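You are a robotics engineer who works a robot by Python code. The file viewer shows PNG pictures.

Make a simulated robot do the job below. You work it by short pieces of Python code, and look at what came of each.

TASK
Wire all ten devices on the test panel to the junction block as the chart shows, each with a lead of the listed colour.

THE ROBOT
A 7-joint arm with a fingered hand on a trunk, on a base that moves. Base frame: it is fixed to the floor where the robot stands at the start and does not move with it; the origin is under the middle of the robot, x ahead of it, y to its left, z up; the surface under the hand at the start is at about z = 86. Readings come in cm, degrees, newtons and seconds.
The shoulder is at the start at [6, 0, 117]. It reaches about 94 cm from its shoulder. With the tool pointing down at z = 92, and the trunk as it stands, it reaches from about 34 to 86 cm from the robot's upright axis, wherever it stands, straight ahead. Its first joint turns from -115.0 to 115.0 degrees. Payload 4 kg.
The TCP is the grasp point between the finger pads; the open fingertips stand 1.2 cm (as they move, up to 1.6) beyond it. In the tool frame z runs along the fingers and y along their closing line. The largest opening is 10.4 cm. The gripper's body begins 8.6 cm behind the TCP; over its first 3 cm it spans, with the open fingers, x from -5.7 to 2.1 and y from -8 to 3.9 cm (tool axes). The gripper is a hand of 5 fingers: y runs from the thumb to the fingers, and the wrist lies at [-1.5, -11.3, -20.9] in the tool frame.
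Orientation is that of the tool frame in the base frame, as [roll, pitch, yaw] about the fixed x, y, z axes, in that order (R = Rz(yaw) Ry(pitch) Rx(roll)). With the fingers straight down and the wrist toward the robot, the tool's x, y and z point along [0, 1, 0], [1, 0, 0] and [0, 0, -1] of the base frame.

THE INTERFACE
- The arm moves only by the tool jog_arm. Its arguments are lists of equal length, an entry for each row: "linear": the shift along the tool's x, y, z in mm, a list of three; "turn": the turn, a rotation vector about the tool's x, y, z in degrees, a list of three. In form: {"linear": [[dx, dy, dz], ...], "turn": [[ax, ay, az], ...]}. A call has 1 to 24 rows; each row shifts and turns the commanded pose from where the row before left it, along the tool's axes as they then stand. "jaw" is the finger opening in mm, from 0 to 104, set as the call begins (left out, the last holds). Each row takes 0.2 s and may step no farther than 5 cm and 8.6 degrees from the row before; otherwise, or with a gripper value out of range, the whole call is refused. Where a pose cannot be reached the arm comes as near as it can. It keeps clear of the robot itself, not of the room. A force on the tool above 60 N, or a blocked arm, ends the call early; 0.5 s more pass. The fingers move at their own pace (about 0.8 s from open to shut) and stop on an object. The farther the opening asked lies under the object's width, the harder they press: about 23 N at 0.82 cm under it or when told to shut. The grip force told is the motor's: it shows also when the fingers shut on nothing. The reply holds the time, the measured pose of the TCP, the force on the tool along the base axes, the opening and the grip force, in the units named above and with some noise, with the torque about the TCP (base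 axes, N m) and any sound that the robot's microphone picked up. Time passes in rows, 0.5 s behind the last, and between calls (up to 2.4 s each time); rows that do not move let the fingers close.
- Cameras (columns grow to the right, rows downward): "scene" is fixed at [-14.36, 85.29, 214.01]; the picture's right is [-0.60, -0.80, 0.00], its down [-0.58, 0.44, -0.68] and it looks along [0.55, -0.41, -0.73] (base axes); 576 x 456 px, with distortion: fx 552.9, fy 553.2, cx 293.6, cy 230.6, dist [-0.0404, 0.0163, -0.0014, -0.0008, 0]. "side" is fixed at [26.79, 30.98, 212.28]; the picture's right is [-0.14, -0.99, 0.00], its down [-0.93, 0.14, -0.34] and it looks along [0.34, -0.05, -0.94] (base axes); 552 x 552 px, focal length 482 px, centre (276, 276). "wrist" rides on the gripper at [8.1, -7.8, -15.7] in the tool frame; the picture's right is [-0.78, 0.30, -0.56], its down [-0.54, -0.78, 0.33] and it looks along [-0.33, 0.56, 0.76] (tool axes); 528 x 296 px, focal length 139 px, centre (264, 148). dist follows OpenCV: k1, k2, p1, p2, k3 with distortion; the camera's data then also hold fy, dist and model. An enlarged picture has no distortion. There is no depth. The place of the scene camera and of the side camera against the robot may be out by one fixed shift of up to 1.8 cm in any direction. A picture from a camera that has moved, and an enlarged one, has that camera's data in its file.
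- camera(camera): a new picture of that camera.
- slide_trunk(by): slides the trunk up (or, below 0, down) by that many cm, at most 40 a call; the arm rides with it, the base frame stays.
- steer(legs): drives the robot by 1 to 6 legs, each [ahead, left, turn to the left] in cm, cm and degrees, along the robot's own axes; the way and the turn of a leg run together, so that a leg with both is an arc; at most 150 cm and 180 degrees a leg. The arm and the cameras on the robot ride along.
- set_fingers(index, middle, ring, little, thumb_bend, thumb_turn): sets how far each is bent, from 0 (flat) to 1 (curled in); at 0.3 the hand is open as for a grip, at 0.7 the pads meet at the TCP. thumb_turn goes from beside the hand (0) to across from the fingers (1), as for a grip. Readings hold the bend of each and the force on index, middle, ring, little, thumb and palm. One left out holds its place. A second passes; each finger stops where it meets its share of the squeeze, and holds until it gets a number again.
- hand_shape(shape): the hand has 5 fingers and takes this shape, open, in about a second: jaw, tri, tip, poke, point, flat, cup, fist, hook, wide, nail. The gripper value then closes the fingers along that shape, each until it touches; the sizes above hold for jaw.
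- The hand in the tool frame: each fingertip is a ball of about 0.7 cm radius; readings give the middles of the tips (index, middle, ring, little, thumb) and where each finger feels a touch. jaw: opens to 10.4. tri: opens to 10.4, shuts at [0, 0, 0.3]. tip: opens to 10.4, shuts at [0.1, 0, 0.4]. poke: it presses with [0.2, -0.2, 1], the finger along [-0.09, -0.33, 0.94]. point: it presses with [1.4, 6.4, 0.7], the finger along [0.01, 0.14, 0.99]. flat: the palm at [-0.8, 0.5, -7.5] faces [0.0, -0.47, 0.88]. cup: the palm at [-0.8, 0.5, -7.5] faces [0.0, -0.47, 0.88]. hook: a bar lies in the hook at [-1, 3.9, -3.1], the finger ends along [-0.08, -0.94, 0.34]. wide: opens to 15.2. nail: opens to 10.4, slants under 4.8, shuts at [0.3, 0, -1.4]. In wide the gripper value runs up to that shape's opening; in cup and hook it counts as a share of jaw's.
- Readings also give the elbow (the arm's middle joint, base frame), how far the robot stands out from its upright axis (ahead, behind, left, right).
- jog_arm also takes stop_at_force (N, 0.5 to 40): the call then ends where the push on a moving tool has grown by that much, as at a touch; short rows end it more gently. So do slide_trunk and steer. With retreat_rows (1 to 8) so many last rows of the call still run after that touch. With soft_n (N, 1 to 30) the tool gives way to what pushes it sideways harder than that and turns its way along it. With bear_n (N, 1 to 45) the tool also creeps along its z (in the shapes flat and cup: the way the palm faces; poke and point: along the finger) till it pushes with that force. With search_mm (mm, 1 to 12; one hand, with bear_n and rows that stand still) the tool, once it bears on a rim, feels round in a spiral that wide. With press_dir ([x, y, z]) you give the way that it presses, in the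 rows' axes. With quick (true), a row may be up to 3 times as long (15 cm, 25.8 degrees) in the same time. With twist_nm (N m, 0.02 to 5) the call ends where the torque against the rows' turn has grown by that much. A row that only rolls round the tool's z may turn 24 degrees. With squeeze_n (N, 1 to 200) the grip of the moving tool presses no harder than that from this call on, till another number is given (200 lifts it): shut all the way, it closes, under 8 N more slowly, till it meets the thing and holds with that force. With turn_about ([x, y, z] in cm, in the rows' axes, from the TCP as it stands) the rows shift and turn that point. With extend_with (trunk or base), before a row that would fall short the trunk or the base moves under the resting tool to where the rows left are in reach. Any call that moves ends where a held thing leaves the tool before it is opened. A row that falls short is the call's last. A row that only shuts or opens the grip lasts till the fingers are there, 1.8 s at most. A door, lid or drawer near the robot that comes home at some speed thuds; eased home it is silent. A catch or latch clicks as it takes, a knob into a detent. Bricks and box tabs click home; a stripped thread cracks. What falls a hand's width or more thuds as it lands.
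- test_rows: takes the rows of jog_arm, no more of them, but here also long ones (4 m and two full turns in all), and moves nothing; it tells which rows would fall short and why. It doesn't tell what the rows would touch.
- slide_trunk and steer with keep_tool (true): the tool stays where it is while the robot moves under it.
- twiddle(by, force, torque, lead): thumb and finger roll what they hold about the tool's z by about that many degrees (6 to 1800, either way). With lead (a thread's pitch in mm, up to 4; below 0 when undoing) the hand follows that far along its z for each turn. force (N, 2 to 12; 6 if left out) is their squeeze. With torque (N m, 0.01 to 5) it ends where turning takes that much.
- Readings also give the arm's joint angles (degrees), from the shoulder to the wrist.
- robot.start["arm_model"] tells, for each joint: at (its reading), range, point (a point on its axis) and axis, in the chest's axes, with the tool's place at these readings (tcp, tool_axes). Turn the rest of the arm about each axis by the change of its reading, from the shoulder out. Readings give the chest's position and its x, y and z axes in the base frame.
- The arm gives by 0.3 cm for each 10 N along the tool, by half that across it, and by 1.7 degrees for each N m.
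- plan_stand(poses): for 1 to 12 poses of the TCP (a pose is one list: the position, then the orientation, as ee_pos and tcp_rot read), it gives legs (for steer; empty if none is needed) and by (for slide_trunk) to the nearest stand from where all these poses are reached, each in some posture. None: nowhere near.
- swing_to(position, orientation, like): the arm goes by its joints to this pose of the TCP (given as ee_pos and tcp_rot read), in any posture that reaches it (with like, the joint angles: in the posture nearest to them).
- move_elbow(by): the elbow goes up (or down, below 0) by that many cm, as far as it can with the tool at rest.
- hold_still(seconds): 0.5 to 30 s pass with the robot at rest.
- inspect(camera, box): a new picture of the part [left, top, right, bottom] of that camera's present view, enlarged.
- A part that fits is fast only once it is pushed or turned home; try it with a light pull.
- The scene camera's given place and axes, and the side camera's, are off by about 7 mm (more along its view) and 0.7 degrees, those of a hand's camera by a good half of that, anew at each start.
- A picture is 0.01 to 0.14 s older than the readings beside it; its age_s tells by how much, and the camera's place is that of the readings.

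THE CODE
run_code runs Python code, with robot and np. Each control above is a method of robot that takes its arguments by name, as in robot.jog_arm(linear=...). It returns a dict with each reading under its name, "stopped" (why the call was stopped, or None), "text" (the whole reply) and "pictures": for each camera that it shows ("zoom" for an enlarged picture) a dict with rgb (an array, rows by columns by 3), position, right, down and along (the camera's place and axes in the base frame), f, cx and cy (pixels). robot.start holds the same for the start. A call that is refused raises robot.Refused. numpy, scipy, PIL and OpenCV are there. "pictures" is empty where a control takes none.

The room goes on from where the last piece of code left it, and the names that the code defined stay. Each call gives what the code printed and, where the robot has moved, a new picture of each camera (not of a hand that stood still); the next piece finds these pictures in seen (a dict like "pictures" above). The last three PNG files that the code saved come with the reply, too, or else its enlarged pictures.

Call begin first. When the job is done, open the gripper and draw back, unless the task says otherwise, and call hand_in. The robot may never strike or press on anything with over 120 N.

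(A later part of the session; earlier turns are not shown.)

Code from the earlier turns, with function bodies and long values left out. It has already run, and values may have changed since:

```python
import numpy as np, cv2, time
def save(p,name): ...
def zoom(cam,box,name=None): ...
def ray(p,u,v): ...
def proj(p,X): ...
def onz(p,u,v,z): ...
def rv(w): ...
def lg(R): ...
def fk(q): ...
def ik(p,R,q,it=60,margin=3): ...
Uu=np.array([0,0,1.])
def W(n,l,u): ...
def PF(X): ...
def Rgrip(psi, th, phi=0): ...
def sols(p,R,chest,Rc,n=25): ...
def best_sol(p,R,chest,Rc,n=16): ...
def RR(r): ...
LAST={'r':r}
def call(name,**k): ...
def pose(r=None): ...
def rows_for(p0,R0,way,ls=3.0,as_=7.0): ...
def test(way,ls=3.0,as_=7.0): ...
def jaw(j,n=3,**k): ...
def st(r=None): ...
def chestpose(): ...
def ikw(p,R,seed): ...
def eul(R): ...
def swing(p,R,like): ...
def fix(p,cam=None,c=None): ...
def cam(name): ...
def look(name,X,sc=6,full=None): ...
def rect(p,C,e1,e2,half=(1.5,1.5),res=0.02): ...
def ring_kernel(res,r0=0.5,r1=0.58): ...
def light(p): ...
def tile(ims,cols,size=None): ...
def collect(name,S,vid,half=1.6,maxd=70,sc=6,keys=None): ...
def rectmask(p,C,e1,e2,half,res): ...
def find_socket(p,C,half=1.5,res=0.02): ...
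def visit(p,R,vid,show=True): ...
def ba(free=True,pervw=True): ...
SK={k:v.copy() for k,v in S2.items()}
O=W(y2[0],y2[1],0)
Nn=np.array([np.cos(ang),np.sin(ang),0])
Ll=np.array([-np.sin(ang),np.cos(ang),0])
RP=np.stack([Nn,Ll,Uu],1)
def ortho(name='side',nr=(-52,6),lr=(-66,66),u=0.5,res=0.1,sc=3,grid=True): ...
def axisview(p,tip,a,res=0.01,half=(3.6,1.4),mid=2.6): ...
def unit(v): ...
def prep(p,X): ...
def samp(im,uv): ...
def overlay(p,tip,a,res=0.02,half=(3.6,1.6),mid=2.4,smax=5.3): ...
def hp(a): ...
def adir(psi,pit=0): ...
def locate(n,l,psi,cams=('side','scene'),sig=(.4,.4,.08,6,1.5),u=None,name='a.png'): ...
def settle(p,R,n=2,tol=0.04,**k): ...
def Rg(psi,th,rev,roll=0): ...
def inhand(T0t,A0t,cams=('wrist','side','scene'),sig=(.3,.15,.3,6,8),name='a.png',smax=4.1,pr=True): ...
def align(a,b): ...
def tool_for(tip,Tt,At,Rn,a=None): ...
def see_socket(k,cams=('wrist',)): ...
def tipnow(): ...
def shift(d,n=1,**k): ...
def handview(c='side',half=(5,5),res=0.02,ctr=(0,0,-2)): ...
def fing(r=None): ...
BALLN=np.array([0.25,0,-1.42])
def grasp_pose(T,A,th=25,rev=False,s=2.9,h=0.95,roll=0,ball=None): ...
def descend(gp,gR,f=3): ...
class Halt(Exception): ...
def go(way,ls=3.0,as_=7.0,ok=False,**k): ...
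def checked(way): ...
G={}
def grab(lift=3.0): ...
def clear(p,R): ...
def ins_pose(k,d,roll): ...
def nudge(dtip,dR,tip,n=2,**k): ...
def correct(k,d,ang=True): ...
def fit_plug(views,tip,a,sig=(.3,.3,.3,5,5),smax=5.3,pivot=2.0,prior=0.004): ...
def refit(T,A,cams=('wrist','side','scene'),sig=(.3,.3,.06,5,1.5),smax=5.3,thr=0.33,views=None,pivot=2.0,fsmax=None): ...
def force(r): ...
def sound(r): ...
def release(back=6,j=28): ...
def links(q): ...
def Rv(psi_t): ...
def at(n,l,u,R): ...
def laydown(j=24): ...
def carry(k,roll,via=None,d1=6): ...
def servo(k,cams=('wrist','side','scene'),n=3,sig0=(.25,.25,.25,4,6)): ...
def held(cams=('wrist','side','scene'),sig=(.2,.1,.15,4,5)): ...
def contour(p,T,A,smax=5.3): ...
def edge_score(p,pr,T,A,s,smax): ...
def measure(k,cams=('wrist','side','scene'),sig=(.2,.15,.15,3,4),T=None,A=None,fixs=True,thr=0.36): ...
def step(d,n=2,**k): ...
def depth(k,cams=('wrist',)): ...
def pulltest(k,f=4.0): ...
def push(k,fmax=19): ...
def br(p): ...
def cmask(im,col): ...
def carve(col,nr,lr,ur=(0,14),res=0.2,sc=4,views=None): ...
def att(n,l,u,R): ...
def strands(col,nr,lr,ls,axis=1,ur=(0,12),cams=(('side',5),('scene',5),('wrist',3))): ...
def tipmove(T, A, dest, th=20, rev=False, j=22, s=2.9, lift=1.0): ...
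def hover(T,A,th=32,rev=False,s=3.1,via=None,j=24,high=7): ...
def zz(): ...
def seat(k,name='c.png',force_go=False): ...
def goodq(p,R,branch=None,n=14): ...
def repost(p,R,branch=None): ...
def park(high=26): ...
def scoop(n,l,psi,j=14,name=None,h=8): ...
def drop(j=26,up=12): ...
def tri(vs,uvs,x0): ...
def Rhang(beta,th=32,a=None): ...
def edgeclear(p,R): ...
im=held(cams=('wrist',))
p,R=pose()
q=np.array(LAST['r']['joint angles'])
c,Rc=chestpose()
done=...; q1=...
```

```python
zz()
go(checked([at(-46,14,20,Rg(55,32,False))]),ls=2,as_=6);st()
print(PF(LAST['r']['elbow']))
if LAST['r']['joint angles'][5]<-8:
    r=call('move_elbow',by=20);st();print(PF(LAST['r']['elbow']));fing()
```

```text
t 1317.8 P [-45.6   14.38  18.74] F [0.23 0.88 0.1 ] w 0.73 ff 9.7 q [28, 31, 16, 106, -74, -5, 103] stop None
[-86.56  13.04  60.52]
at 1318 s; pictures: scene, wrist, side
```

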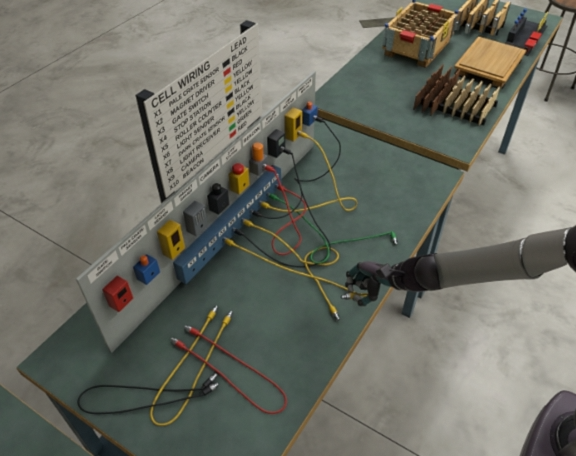

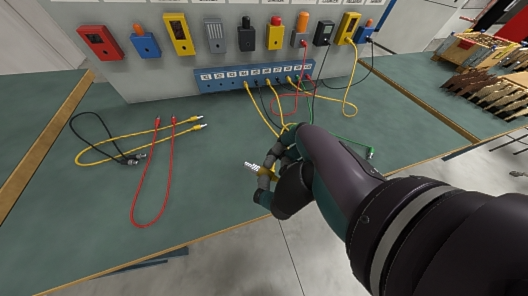

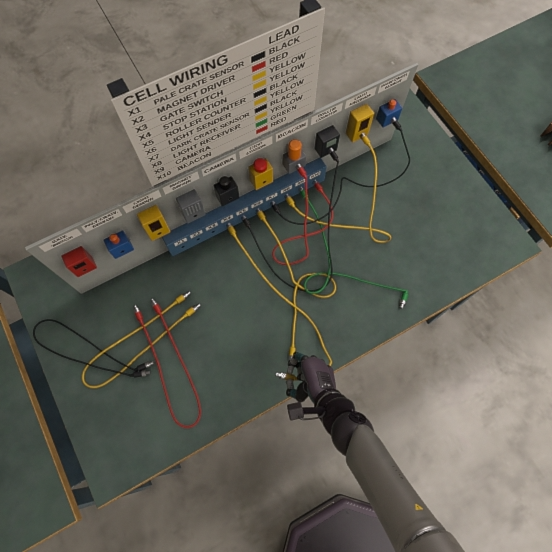

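```python
zz()
for ps,th in ((70,45),(55,58),(25,58),(0,50),(0,32)):
    tgt=at(-46,14,20,Rg(ps,th,False));print(ps,th,np.round(goodq(*tgt,-1)))
for ps,th in ((70,45),(55,58),(25,58),(0,50),(0,32)):
    go(checked([at(-46,14,20,Rg(ps,th,False))]),ls=2,as_=5);st()
fing()
```

```text
70 45 [ 65.  56.  60. 101.   1.   7.  -2.]
55 58 [ 23.  38.   1. 109. -54. -41.  98.]
25 58 [  8.  34.   1. 118.  13. -37.  62.]
0 50 [  1.  35.   9. 109.  75. -46.  20.]
0 32 [ -5.  34.   0. 100. 110. -43. -21.]
t 1319.2 P [-45.73  14.69  18.72] F [ 0.21  0.56 -0.4 ] w 0.73 ff 10.3 q [40, 39, 22, 101, -95, -27, 113] stop None
t 1320.6 P [-45.46  14.83  19.1 ] F [-0.18 -0.47 -0.8 ] w 0.73 ff 9.8 q [41, 40, 24, 110, -53, -32, 86] stop None
t 1322.7 P [-45.06  14.47  19.01] F [ 0.11 -1.11 -0.6 ] w 0.72 ff 10.2 q [13, 34, 6, 118, 15, -38, 58] stop None
t 1324.4 P [-44.97  14.17  18.95] F [-0.6   0.12  0.  ] w 0.7 ff 9.9 q [-9, 34, -4, 109, 78, -40, 21] stop None
t 1325.9 P [-45.57  13.93  18.63] F [ 0.47 -0.18 -1.  ] w 0.7 ff 10.5 q [-3, 33, 2, 100, 109, -43, -21] stop None
  t 1325.9 ff 10.5 [9.7, 0.0, 0.1, 0.0, 9.6, 0.1] tips [0.46, 0.93, -1.32] [0.24, -1.39, -1.48] touch [0.18, 0.59, -0.94] [-0.07, -0.72, -0.75]
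at 1326 s; pictures: scene, wrist, side
```

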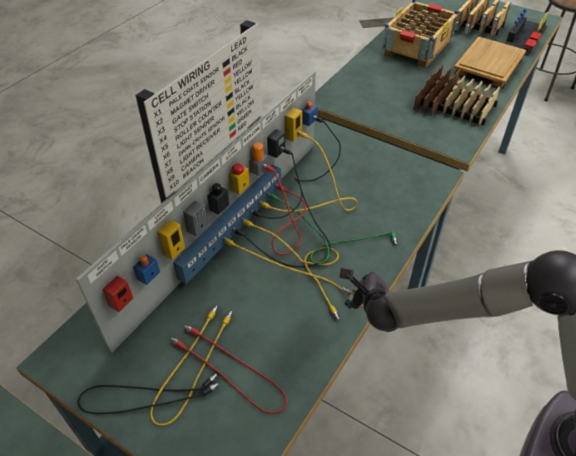

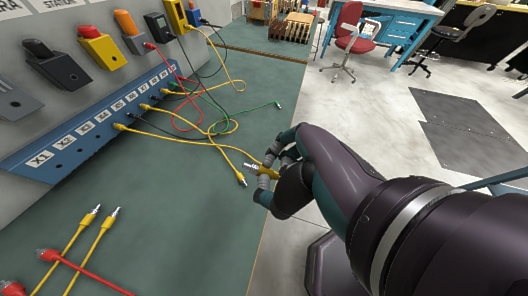

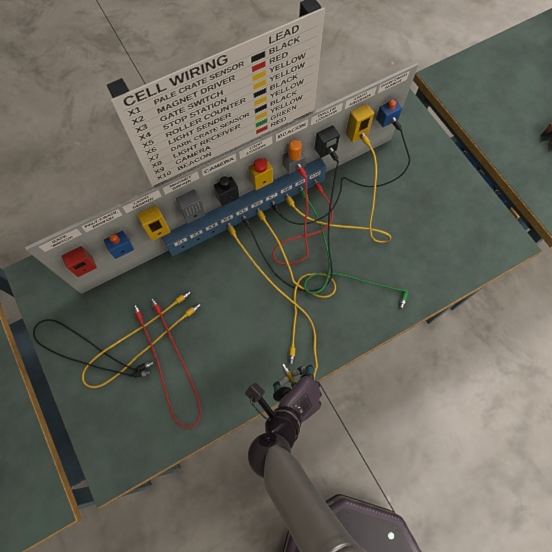

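```python
zz()
c=PF(chestpose()[0])
call('steer',legs=[[-78.5-c[0],-12,0]]);st();fing();print(PF(chestpose()[0]))
im=held()
carry('stop',-20,via=None,d1=6)
im=servo('stop',n=2,sig0=(.3,.25,.4,4,9))
save(im,'b.png')
```

```text
t 1328.3 P [-16.37   2.21  18.66] F [-0.02  0.22 -0.5 ] w 0.7 ff 10.4 q [-3, 34, 2, 100, 109, -43, -21] stop None
  t 1328.3 ff 10.4 [9.4, 0.1, 0.0, 0.0, 9.3, 0.0] tips [0.46, 0.93, -1.32] [0.4, -1.37, -1.57] touch [0.37, 0.62, -0.86] [0.04, -0.86, -0.81] 
[-79.18  10.21  30.67]
held [-13.74   2.4   20.15] (-1.6, 8.0) {'wrist': 0.4, 'side': 0.4, 'scene': 0.42} tool [ 3.02 -0.19  0.12] [0.91 0.03 0.4 ] pinch [ 0.19 -0.27 -1.13]
clear at seat (16.4, 1.1)
t 1331.9 P [-4.25 -5.55 17.37] F [-0.39  0.16 -0.58] w 0.68 ff 10.1 q [-2, 56, -1, 66, 106, -57, -42] stop None
  t 1331.9 ff 10.1 [9.0, 0.1, 0.1, 0.0, 8.8, 0.0] tips [0.46, 0.93, -1.32] [0.4, -1.37, -1.57] touch [0.42, 0.61, -0.94] [0.12, -0.71, -0.9] 
elbow [-44.28  10.68  49.93]
meas stop [-1.29  0.04  0.27] (1.0, 2.4) {'wrist': 0.48, 'side': 0.42, 'scene': 0.43} {'side': 0.0, 'scene': 0.0} tool [ 3.21 -0.2   0.08] [0.93 0.03 0.37]
meas stop [-0.39 -0.06  0.1 ] (-0.8, 0.4) {'wrist': 0.31, 'side': 0.31, 'scene': 0.32} {'side': 0.0} tool [ 3.72 -0.22 -0.05] [0.93 0.04 0.36]
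meas stop [-0.47 -0.04  0.2 ] (0.2, -0.2) {'wrist': 0.19, 'side': 0.31, 'scene': 0.41} {'side': 0.0} tool [ 3.98 -0.06 -0.11] [0.93 0.02 0.37]
at 1334 s; pictures: scene, wrist, side, b.png
```

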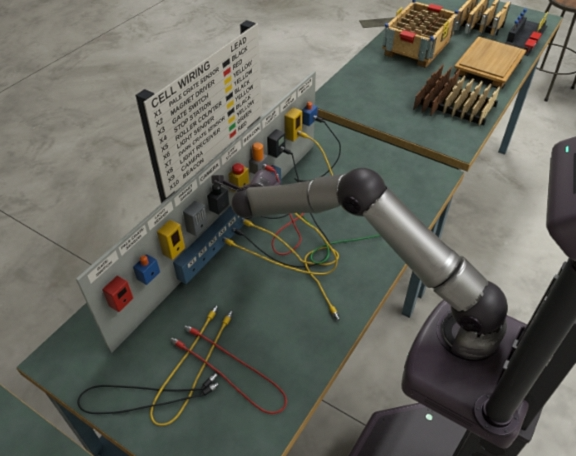

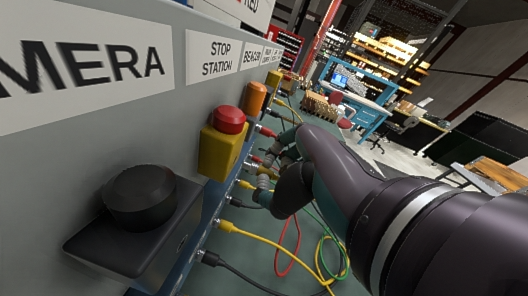

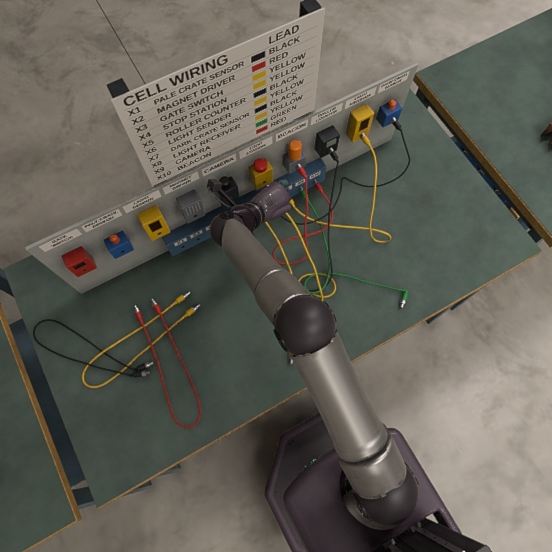

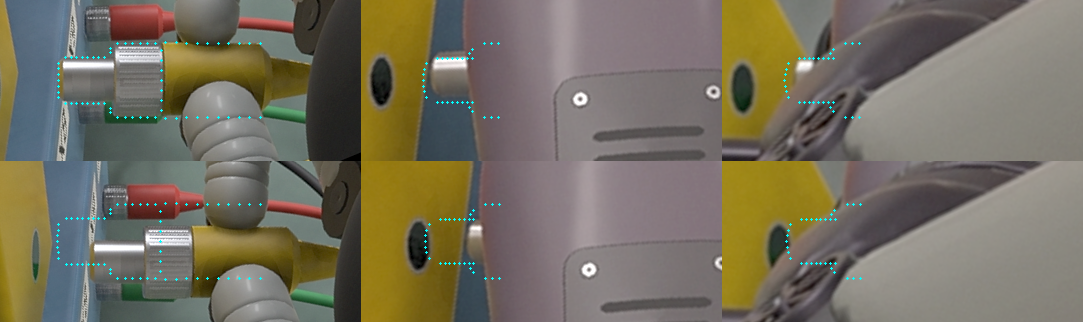

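```python
zz()
G['Tt']=np.array([3.05,-0.22,0.1]);G['At']=unit(np.array([0.92,0.02,0.38]))
im=measure('stop',('wrist','side'),sig=(.08,.08,.08,2,2))
v=look('wrist',SK['stop']-2*Nn,5)
save(im,'b.png');save(cv2.resize(br(v),None,fx=2,fy=2),'a.png')
```

```text
meas stop [-1.09  0.02 -0.42] (0.2, -0.9) {'wrist': 0.44, 'side': 0.21} {'side': 0.0} tool [ 3.21 -0.35  0.2 ] [0.93 0.02 0.38]
at 1334 s; pictures: b.png, a.png
```

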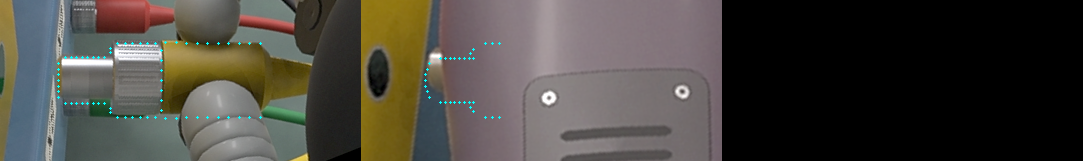

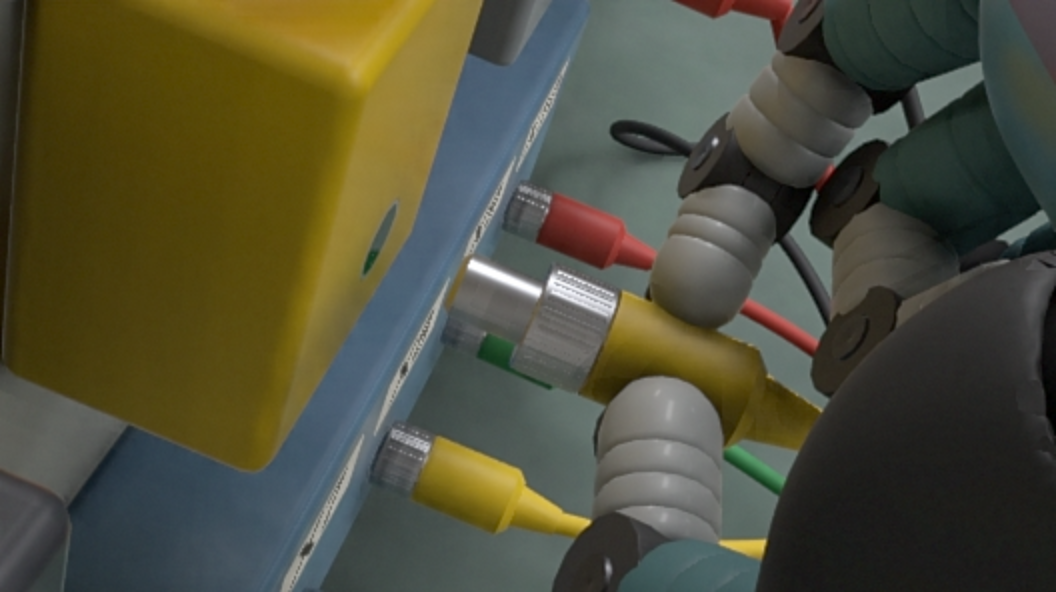

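```python
zz()
go(checked([at(-14,-3,19,Rg(0,32,False,-15)),at(-18,0,19,Rg(35,32,False,0))]),ls=2,as_=6);call('hold_still',seconds=0.5);st();fing()
G['Tt']=np.array([3.1,-0.22,0.3])
im=held(sig=(.2,.2,.3,4,5))
save(im,'b.png')
```

```text
t 1338.1 P [-17.59   0.26  17.93] F [ 0.05 -0.03 -0.51] w 0.76 ff 10.5 q [14, 29, 4, 110, 54, -10, -2] stop None
  t 1338.1 ff 10.5 [8.7, 0.0, 0.0, 0.0, 8.7, 0.1] tips [0.46, 0.93, -1.32] [0.37, -1.4, -1.44] touch [0.11, 0.61, -0.88] [0.2, -0.95, -0.79] 
held [-15.52   2.1   19.27] (35.7, 11.3) {'wrist': 0.41, 'side': 0.37, 'scene': 0.48} tool [ 3.04 -0.34  0.32] [ 0.94 -0.02  0.35] pinch [ 0.14 -0.28 -0.77]
at 1338 s; pictures: scene, wrist, side, b.png
```

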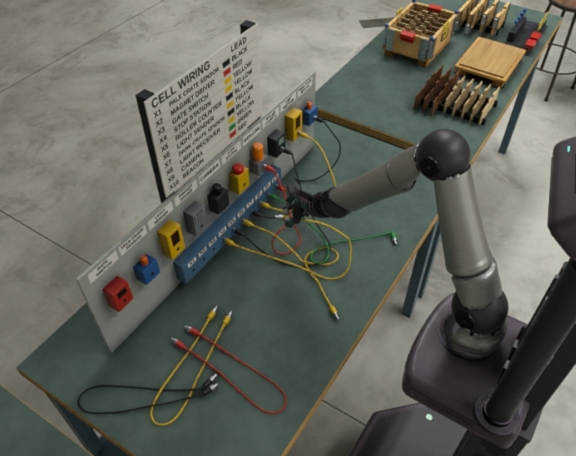

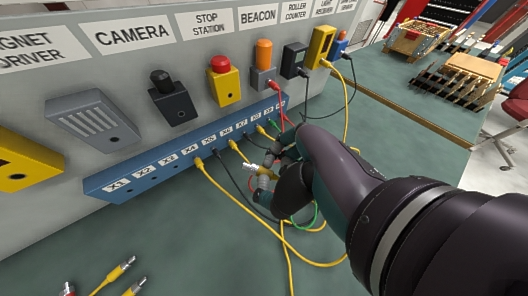

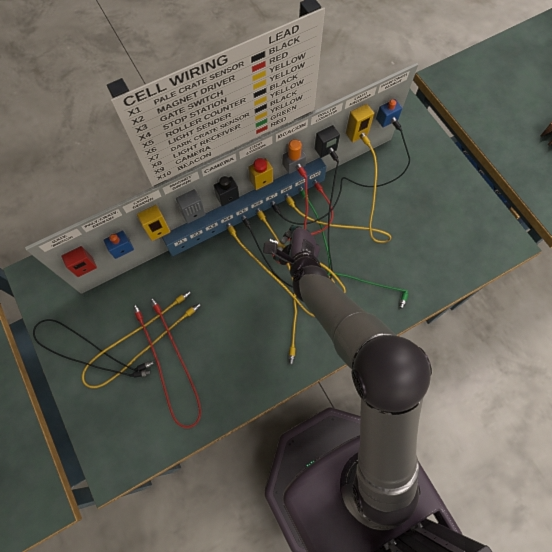

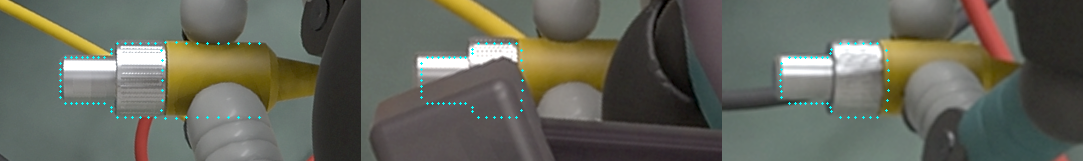

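```python
zz()
Rr=Rg(15,32,False)
go(checked([at(-21,12,12,Rr),at(-22,18,5,Rr),at(-22,18,2.2,Rr)]),ls=2.5,as_=6,stop_at_force=None) if False else go(checked([at(-21,12,12,Rr),at(-22,18,5,Rr),at(-22,18,2.2,Rr)]),ls=2.5,as_=6)
st();fing()
r=go(at(-22,18,0.3,Rr),ls=0.3,stop_at_force=3,ok=True);st();fing();print('ball u',PF(pose()[0]+pose()[1]@BALLN))
save(br(look('wrist',W(-21,18,1),5)),'a.png')
```

```text
t 1341.0 P [-21.55  18.25   0.63] F [0.39 0.17 0.4 ] w 0.75 ff 10.4 q [-18, 55, 7, 106, 79, -46, 19] stop None
  t 1341.0 ff 10.4 [9.1, 0.0, 0.1, 0.0, 9.3, 0.0] tips [0.26, 1.01, -1.29] [0.37, -1.4, -1.44] touch [-0.05, 0.53, -0.98] [-0.01, -0.89, -0.8] 
t 1342.6 P [-21.52  18.16  -0.16] F [-0.28  0.11  0.2 ] w 0.73 ff 15.9 q [-18, 56, 7, 106, 78, -46, 20] stop stopped in row 5: the force on the tool changed by as much as was asked; the commanded pose now lies on the row's line, as far along as the tool got
  t 1342.6 ff 15.9 [13.4, 0.0, 0.0, 0.1, 14.7, 0.0] tips [0.26, 1.01, -1.29] [0.37, -1.4, -1.44] touch [0.13, 0.59, -0.99] [0.13, -0.81, -0.89] stopped in row 5: the force on the tool changed by as much as was asked; the commanded pose now lies on the row's line, as far along as the tool got
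ball u [-22.05  18.02   1.18]
at 1343 s; pictures: scene, wrist, side, a.png
```

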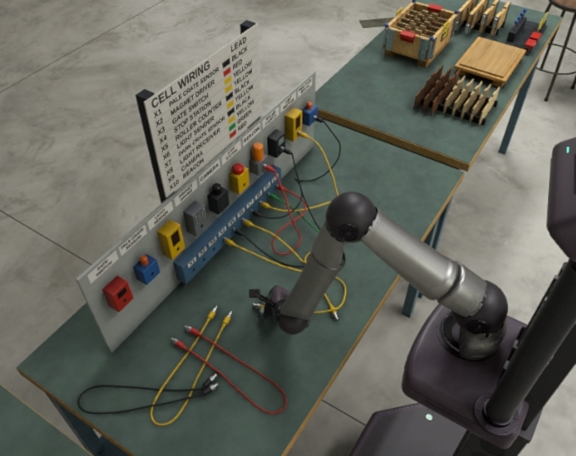

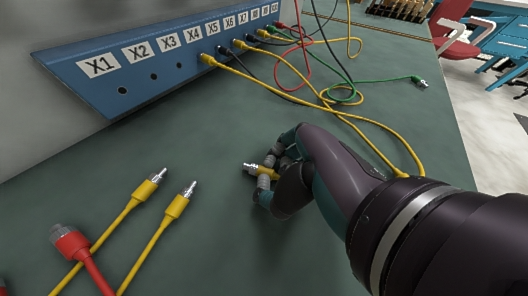

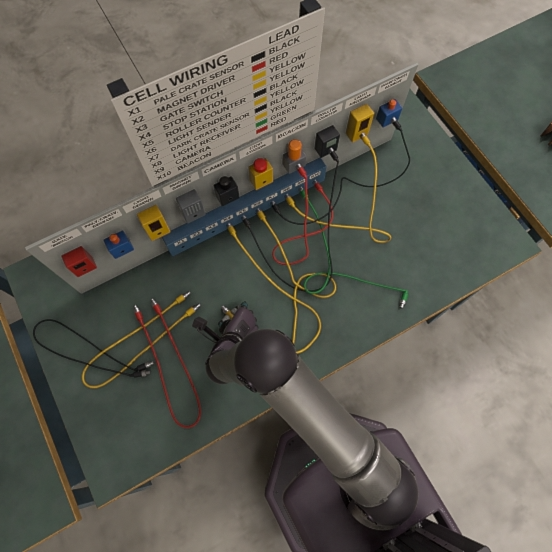

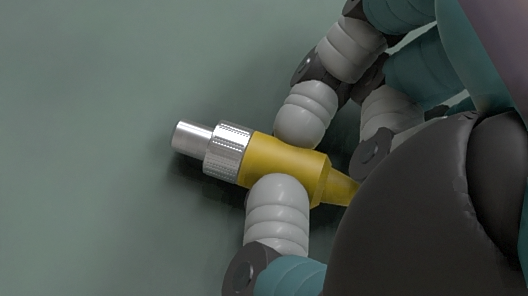

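```python
zz()
jaw(19,3);p,R=pose()
T0=p+R@G['Tt'];T0[2]=O[2]+0.66
T1,A1,sc,im=refit(T0,adir(15),sig=(.3,.2,.05,6,1.0),thr=0.38);print(PF(T1),hp(A1),sc)
G.update(T=T1,A=A1,th=32,rev=False,s=3.1)
im2=grab(3)
save(np.vstack([im,im2]),'a.png')
```

```text
[-18.67  18.6    0.67] (3.6, -0.1) {'wrist': 0.54, 'side': 0.46, 'scene': 0.41}
down -0.15 [0.0, 0.4, 0.0, 0.0, 1.5, 0.0] [None, [-0.56, 0.22, -2.36], None, None, [-0.12, -2.14, -0.67]]
  t 1349.8 ff 18.3 [18.6, 0.1, 0.0, 0.0, 16.8, 0.1] tips [0.33, 0.92, -1.42] [0.38, -1.32, -1.62] touch [0.36, 0.68, -1.3] [0.28, -0.75, -1.56] 
  t 1351.5 ff 10.5 [10.5, 0.1, 0.1, 0.1, 10.4, 0.1] tips [0.38, 1.12, -1.29] [0.28, -1.33, -1.52] touch [0.41, 0.57, -1.29] [0.3, -0.78, -1.46] 
held [-18.69  18.88   4.07] (8.5, 8.3) {'wrist': 0.38, 'side': 0.37, 'scene': 0.37} tool [ 3.05 -0.45 -0.16] [ 0.91 -0.09  0.39] pinch [ 0.21 -0.18 -1.38]
at 1352 s; pictures: scene, wrist, side, a.png
```

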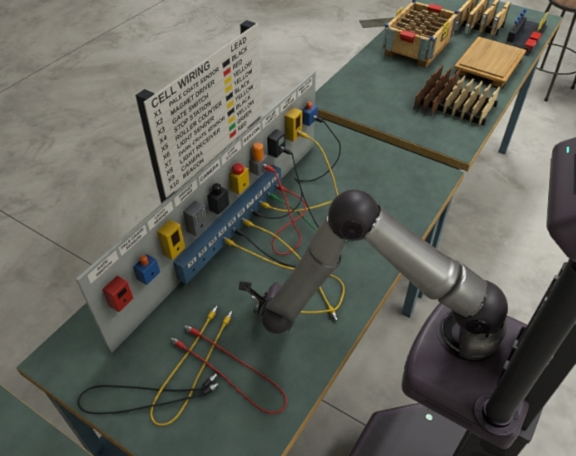

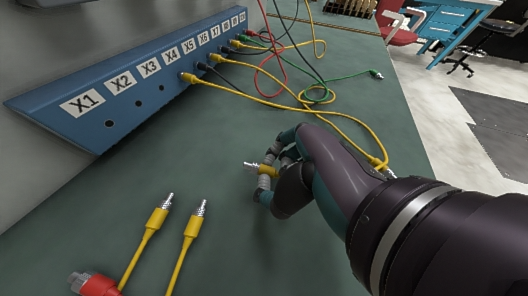

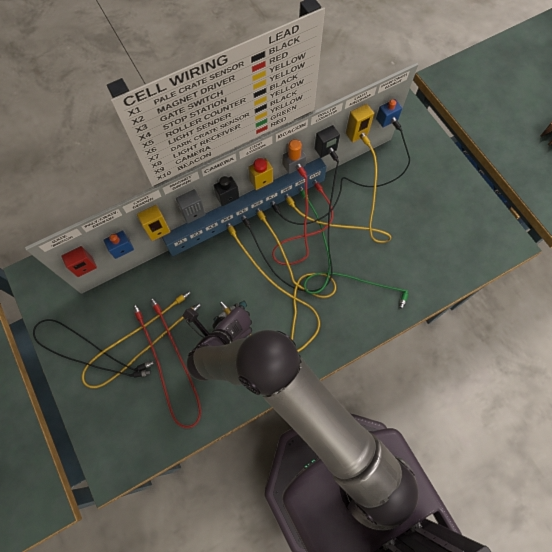

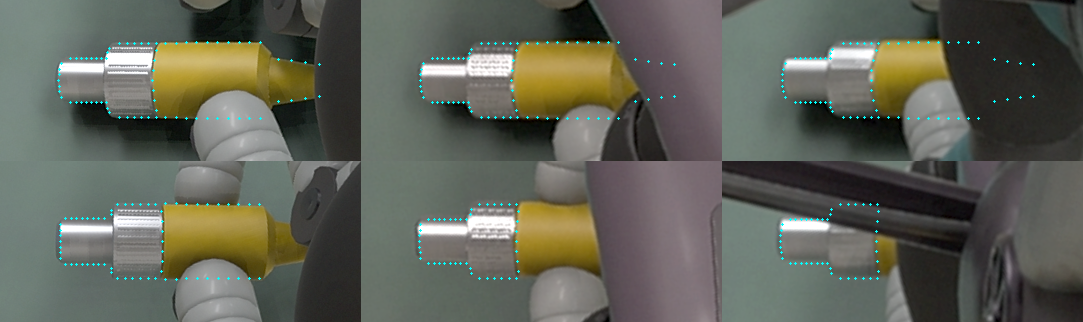

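```python
zz()
carry('stop',-20,via=[at(-22,12,14,Rg(0,32,False)),at(-16,-2,19,Rg(0,32,False))],d1=6)
im=servo('stop',n=2,sig0=(.2,.2,.3,4,7))
save(im,'b.png')
```

```text
clear at seat (16.1, 0.5)
t 1357.4 P [-4.25 -5.48 17.01] F [0.12 0.3  0.08] w 0.73 ff 11.0 q [0, 60, 5, 61, 104, -66, -39] stop None
  t 1357.4 ff 11.0 [10.4, 0.0, 0.0, 0.0, 10.6, 0.0] tips [0.38, 1.12, -1.29] [0.28, -1.33, -1.52] touch [0.43, 0.6, -1.26] [0.27, -0.77, -1.42] 
elbow [-43.3    9.79  48.57]
meas stop [-1.23  0.11  0.17] (-0.5, 0.7) {'wrist': 0.5, 'side': 0.44, 'scene': 0.31} {'side': 0.0, 'scene': 0.0} tool [ 3.34 -0.45 -0.17] [ 0.92 -0.08  0.39]
meas stop [-0.86 -0.08  0.09] (-0.3, -0.3) {'wrist': 0.51, 'side': 0.34, 'scene': 0.31} {'side': 0.0} tool [ 3.18 -0.38 -0.24] [ 0.92 -0.07  0.39]
meas stop [-0.58 -0.05 -0.24] (-2.1, -1.0) {'wrist': 0.36, 'side': 0.46, 'scene': 0.35} {'side': 0.0} tool [ 3.21 -0.44  0.01] [ 0.91 -0.05  0.42]
at 1360 s; pictures: scene, wrist, side, b.png
```

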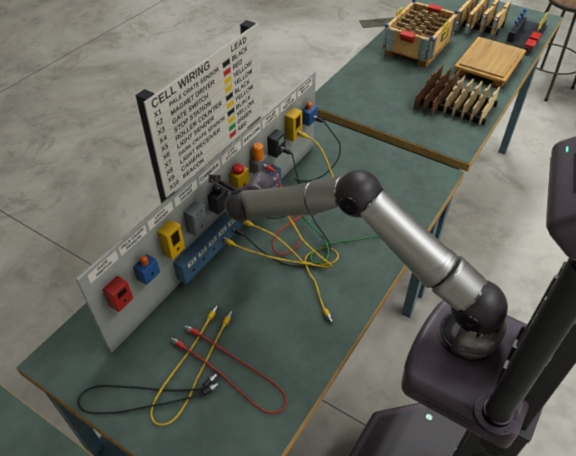

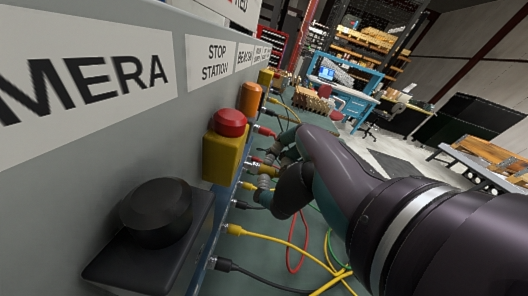

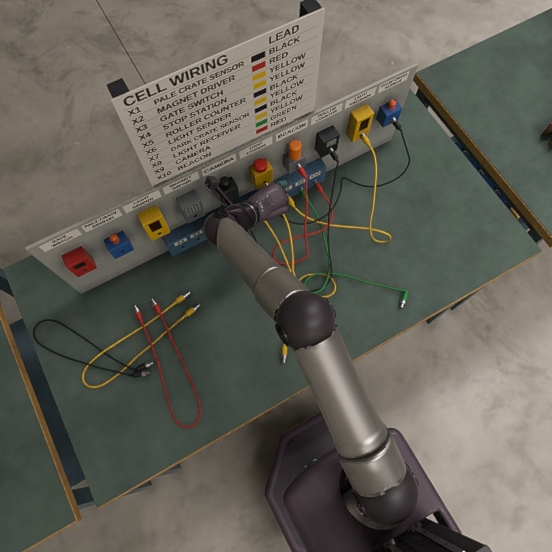

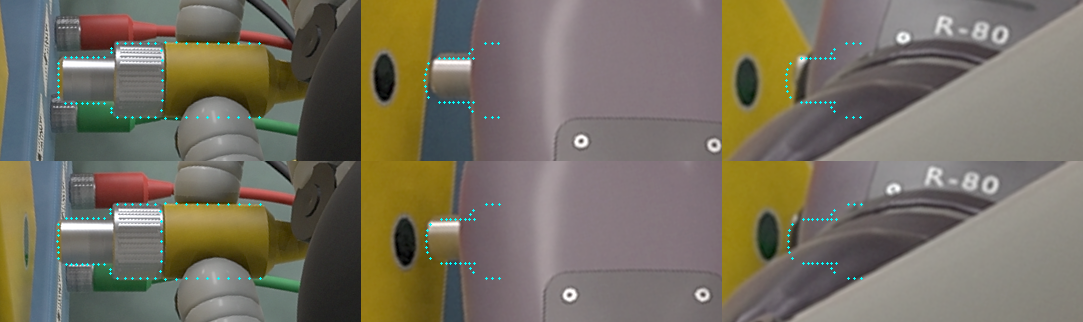

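```python
zz()
G['Tw']=SK['stop']+RP@np.array([-0.62,-0.04,-0.13])
ok=seat('stop')
if ok:
    go(checked([(W(-20,-2,30),Rg(0,32,False))]))
    park()
    save(ortho(nr=(-52,6),lr=(-50,72),res=0.09),'z.png')
```

```text
clear (16.0, 0.6) cam [ 0.6   8.71 31.39]
push -0.15:-0.1 0.10:0.0 0.35:1.6 0.60:3.6 0.85:4.2 1.10:6.5 1.35:10.8 1.53:15.4 1.71:14.9 1.89:14.7 2.07:18.1 2.25:19.6 lat [ 1.22 -0.16]
  t 1369.3 ff 22.4 [22.8, 0.1, 0.0, 0.0, 24.9, 0.1] tips [0.34, 1.01, -1.29] [-0.22, -1.18, -1.73] touch [0.21, 0.7, -1.36] [-0.13, -0.65, -1.6] 
pull -0.50:-10.7 -0.50:0.5 -0.19:5.9
t 1378.3 P [-7.6  -4.14 22.67] F [-0.04 -0.09  0.3 ] w 2.86 ff 0.1 q [-1, 50, 5, 70, 106, -67, -41] stop None
SEATED stop
t 1383.5 P [-53.27 -35.85  25.95] F [ 0.55  0.32 -0.1 ] w 2.85 ff 0.2 q [76, 15, 1, 107, 36, 26, -29] stop None
at 1384 s; pictures: scene, wrist, side, c.png, z.png
```

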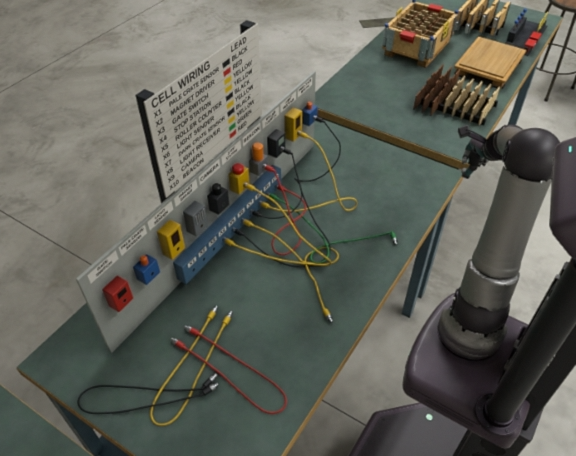

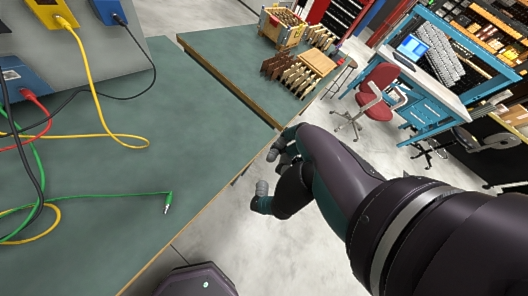

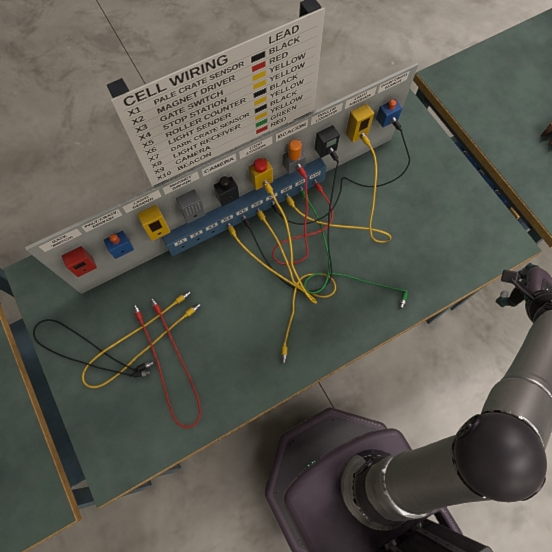

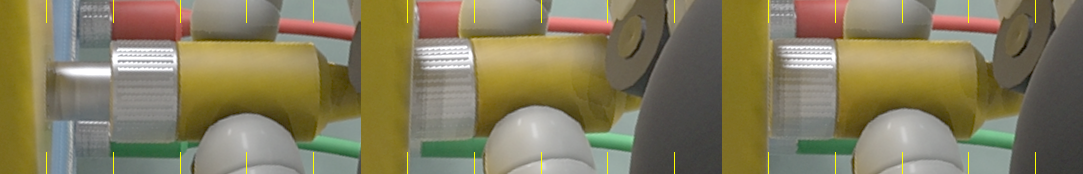

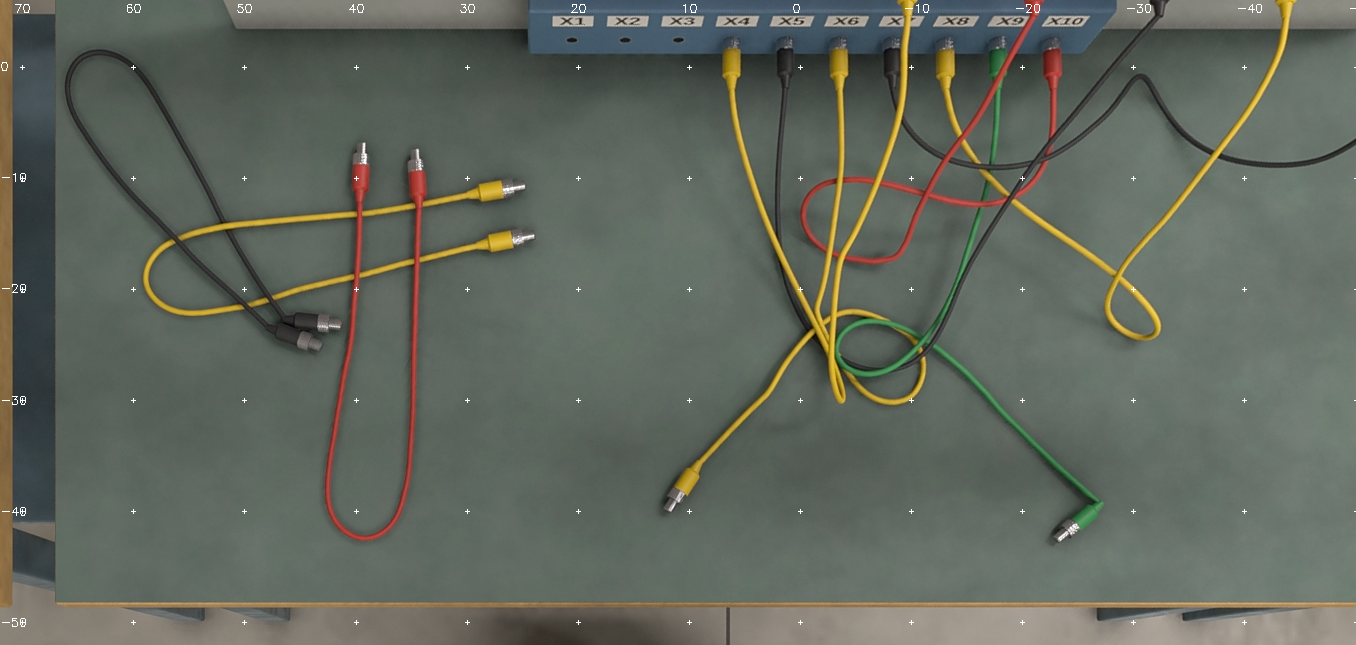

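```python
zz()
T,A,im=locate(-42.7,-22.8,128,name=None)
gp,gR=grasp_pose(T,A,th=32,rev=False,s=3.0,h=0.9)
print(PF(chestpose()[0]))
ip=ins_pose('camera',-2,-20)
for back,dy in ((0,0),(0,-15),(0,-25),(0,-35),(5,-35),(0,-45)):
    print(back,dy,[None if q is None else np.round(q).tolist() for q in [goodq(gp+back*Nn-dy*Ll,gR,-1),goodq(gp+16*Uu+back*Nn-dy*Ll,gR,-1),goodq(ip[0]+back*Nn-dy*Ll,ip[1],-1)]])
```

```text
plug [-42.09 -22.72   0.62] (121.0, 0.3) [0.35, 0.32]
[-79.3    9.89  30.65]
0 0 [[67.0, 74.0, 13.0, 61.0, 24.0, 78.0, -92.0], [60.0, 55.0, 0.0, 66.0, 36.0, 91.0, -90.0], [-11.0, 67.0, 2.0, 48.0, 111.0, -72.0, -44.0]]
0 -15 [[68.0, 64.0, 24.0, 92.0, 23.0, 54.0, -91.0], [54.0, 39.0, 5.0, 97.0, 40.0, 74.0, -93.0], [-23.0, 78.0, 2.0, 25.0, 116.0, -87.0, -50.0]]
0 -25 [[69.0, 64.0, 33.0, 107.0, 22.0, 37.0, -88.0], [48.0, 31.0, 8.0, 112.0, 47.0, 63.0, -93.0], None]
0 -35 [[26.0, 54.0, -3.0, 118.0, -101.0, -51.0, 56.0], [37.0, 26.0, 10.0, 123.0, 57.0, 54.0, -93.0], None]
5 -35 [[71.0, 80.0, 56.0, 110.0, -28.0, 25.0, -37.0], [29.0, 30.0, 5.0, 115.0, 59.0, 55.0, -89.0], None]
0 -45 [[14.0, 54.0, 3.0, 124.0, -81.0, -45.0, 49.0], [72.0, 53.0, 74.0, 130.0, -12.0, 19.0, -22.0], None]
at 1384 s; pictures: none, as the robot has not moved
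```

```python
zz()
call('steer',legs=[[0,-38,0]]);st();print(PF(chestpose()[0]))
T,A,im=locate(-42.7,-22.8,128,name=None)
gp,gR=grasp_pose(T,A,th=32,rev=False,s=3.0,h=0.9)
q=goodq(gp+10*Uu,gR,-1);print(np.round(q))
```

```text
t 1386.3 P [-53.87 -73.23  26.04] F [0.21 0.56 0.  ] w 2.85 ff 0.0 q [76, 15, 2, 107, 36, 26, -29] stop None
[-79.84 -27.33  30.59]
plug [-42.08 -22.7    0.63] (120.7, 0.2) [0.35, 0.32]
[ 78.  65.  66. 124. -22.  25. -31.]
at 1386 s; pictures: scene, wrist, side
```

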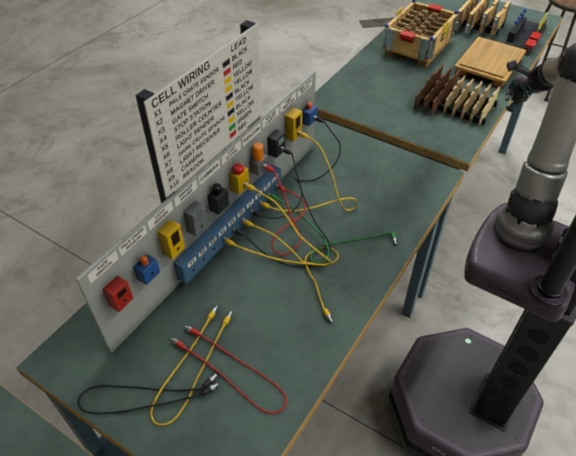

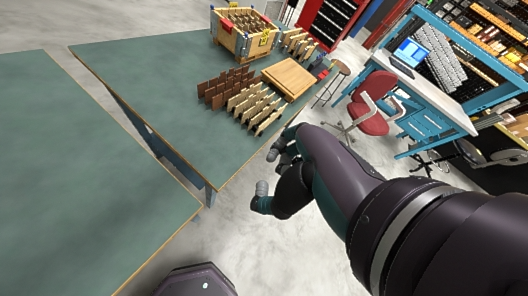

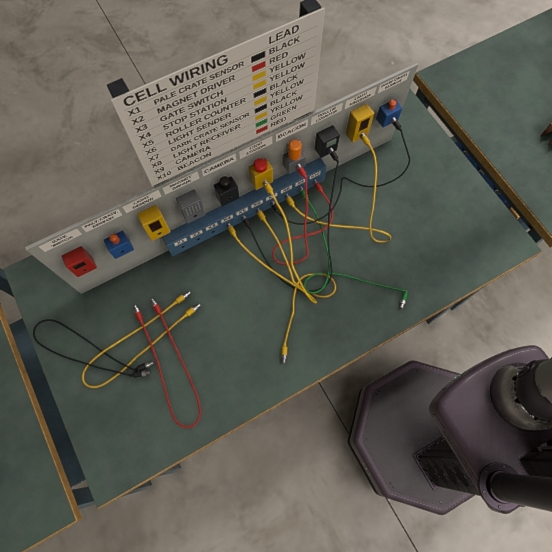

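```python
zz()
save(im,'b.png')
t0=at(-38,-25,16,Rg(20,32,False));q=goodq(*t0,-1);print(np.round(q))
swing(t0[0],t0[1],q);st()
go(checked([at(-39,-25,12,Rg(45,42,False)),at(-40,-25,9,Rg(80,42,False)),(gp+6*Uu,gR)]),jaw=24);st()
im2=hover(T,A,s=3.0,high=5)
save(im2,'a.png')
```

```text
[-28.  17.  -4. 142.  80. -38.  17.]
t 1391.3 P [-37.58 -24.78  14.65] F [-0.45 -0.04  0.1 ] w 2.85 ff 0.1 q [-26, 16, -2, 142, 79, -39, 17] stop None
t 1395.6 P [-40.71 -24.86   5.45] F [-0.81 -0.44 -0.6 ] w 2.4 ff 0.0 q [10, 44, -16, 122, -98, -59, 64] stop None
t 1397.0 P [-40.69 -24.78   1.85] F [0.02 0.03 0.22] w 2.4 ff 0.1 q [11, 50, -14, 121, -93, -58, 58] stop None
plug [-42.56 -22.93   0.73] (129.0, 0.0) {'wrist': 0.4, 'side': 0.41, 'scene': 0.39} moved [-0.49 -0.22  0.09]
at 1397 s; pictures: scene, wrist, side, b.png, a.png
```

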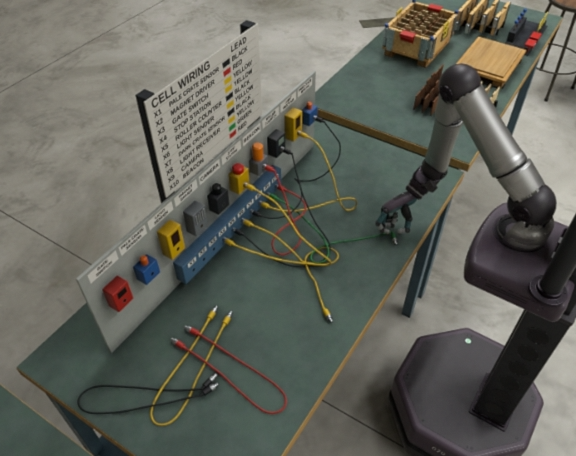

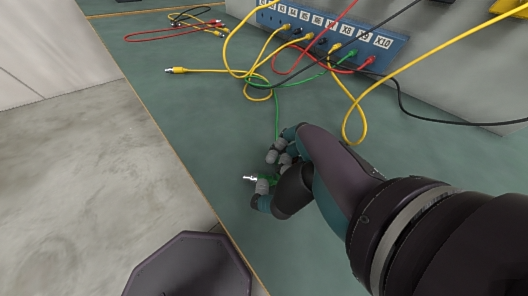

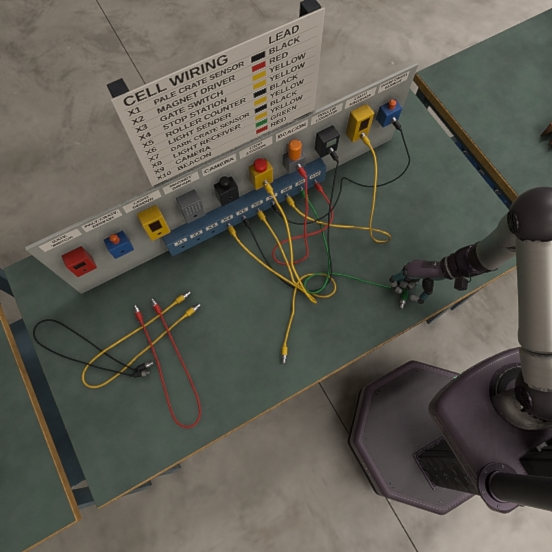

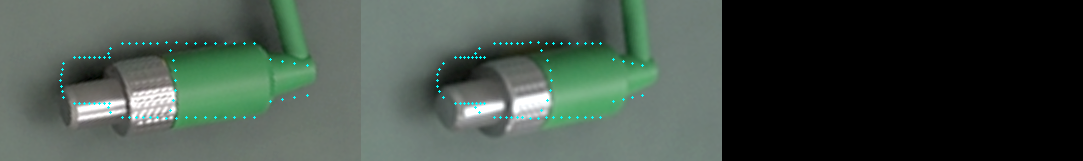

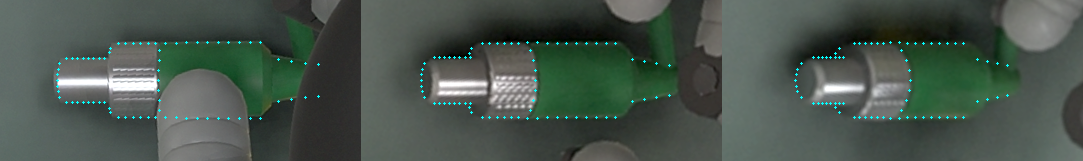

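```python
zz()
im=grab(3)
go(checked([at(-39,-25,8,Rg(85,42,False)),at(-37,-25,13,Rg(45,45,False)),at(-35,-25,17,Rg(10,36,False))]),ls=2,as_=6);st();fing()
r=call('steer',legs=[[0,16,0]],stop_at_force=4);st();fing()
save(im,'a.png')
v=look('side',W(-25,-8,5),4);save(br(v),'b.png')
```

```text
down -0.03 [0.4, 0.0, 0.0, 0.0, 3.4, 0.0] [[-0.33, 2.32, -0.81], None, None, None, [-0.21, -2.15, -0.78]]
  t 1402.9 ff 23.1 [23.4, 0.0, 0.0, 0.0, 20.9, 0.0] tips [0.29, 1.01, -1.4] [0.24, -1.32, -1.6] touch [0.32, 0.73, -1.33] [0.26, -0.84, -1.65] 
  t 1404.6 ff 10.6 [10.6, 0.0, 0.1, 0.0, 10.5, 0.0] tips [0.51, 1.08, -1.26] [0.28, -1.26, -1.53] touch [0.39, 0.64, -1.28] [0.28, -0.74, -1.46] 
held [-42.75 -23.14   3.76] (132.7, 1.8) {'wrist': 0.41, 'side': 0.24, 'scene': 0.28} tool [ 2.84 -0.16  0.21] [ 0.86 -0.07  0.51] pinch [ 0.26  0.04 -1.32]
t 1409.8 P [-34.47 -24.63  15.76] F [ 1.01 -0.17 -0.1 ] w 0.73 ff 10.1 q [-26, 20, 1, 135, 90, -46, 17] stop None
  t 1409.8 ff 10.1 [10.1, 0.1, 0.0, 0.1, 10.2, 0.1] tips [0.33, 1.03, -1.35] [0.29, -1.31, -1.47] touch [0.36, 0.66, -1.28] [0.3, -0.85, -1.5] 
t 1413.5 P [-34.17  -8.61  15.62] F [ 0.82  0.75 -0.7 ] w 0.73 ff 10.1 q [-26, 20, 1, 135, 90, -46, 17] stop None
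  t 1413.5 ff 10.1 [10.1, 0.1, 0.1, 0.0, 10.1, 0.0] tips [0.33, 1.03, -1.35] [0.29, -1.31, -1.47] touch [0.43, 0.68, -1.37] [0.36, -0.82, -1.5]
at 1413 s; pictures: scene, wrist, side, a.png, b.png
```

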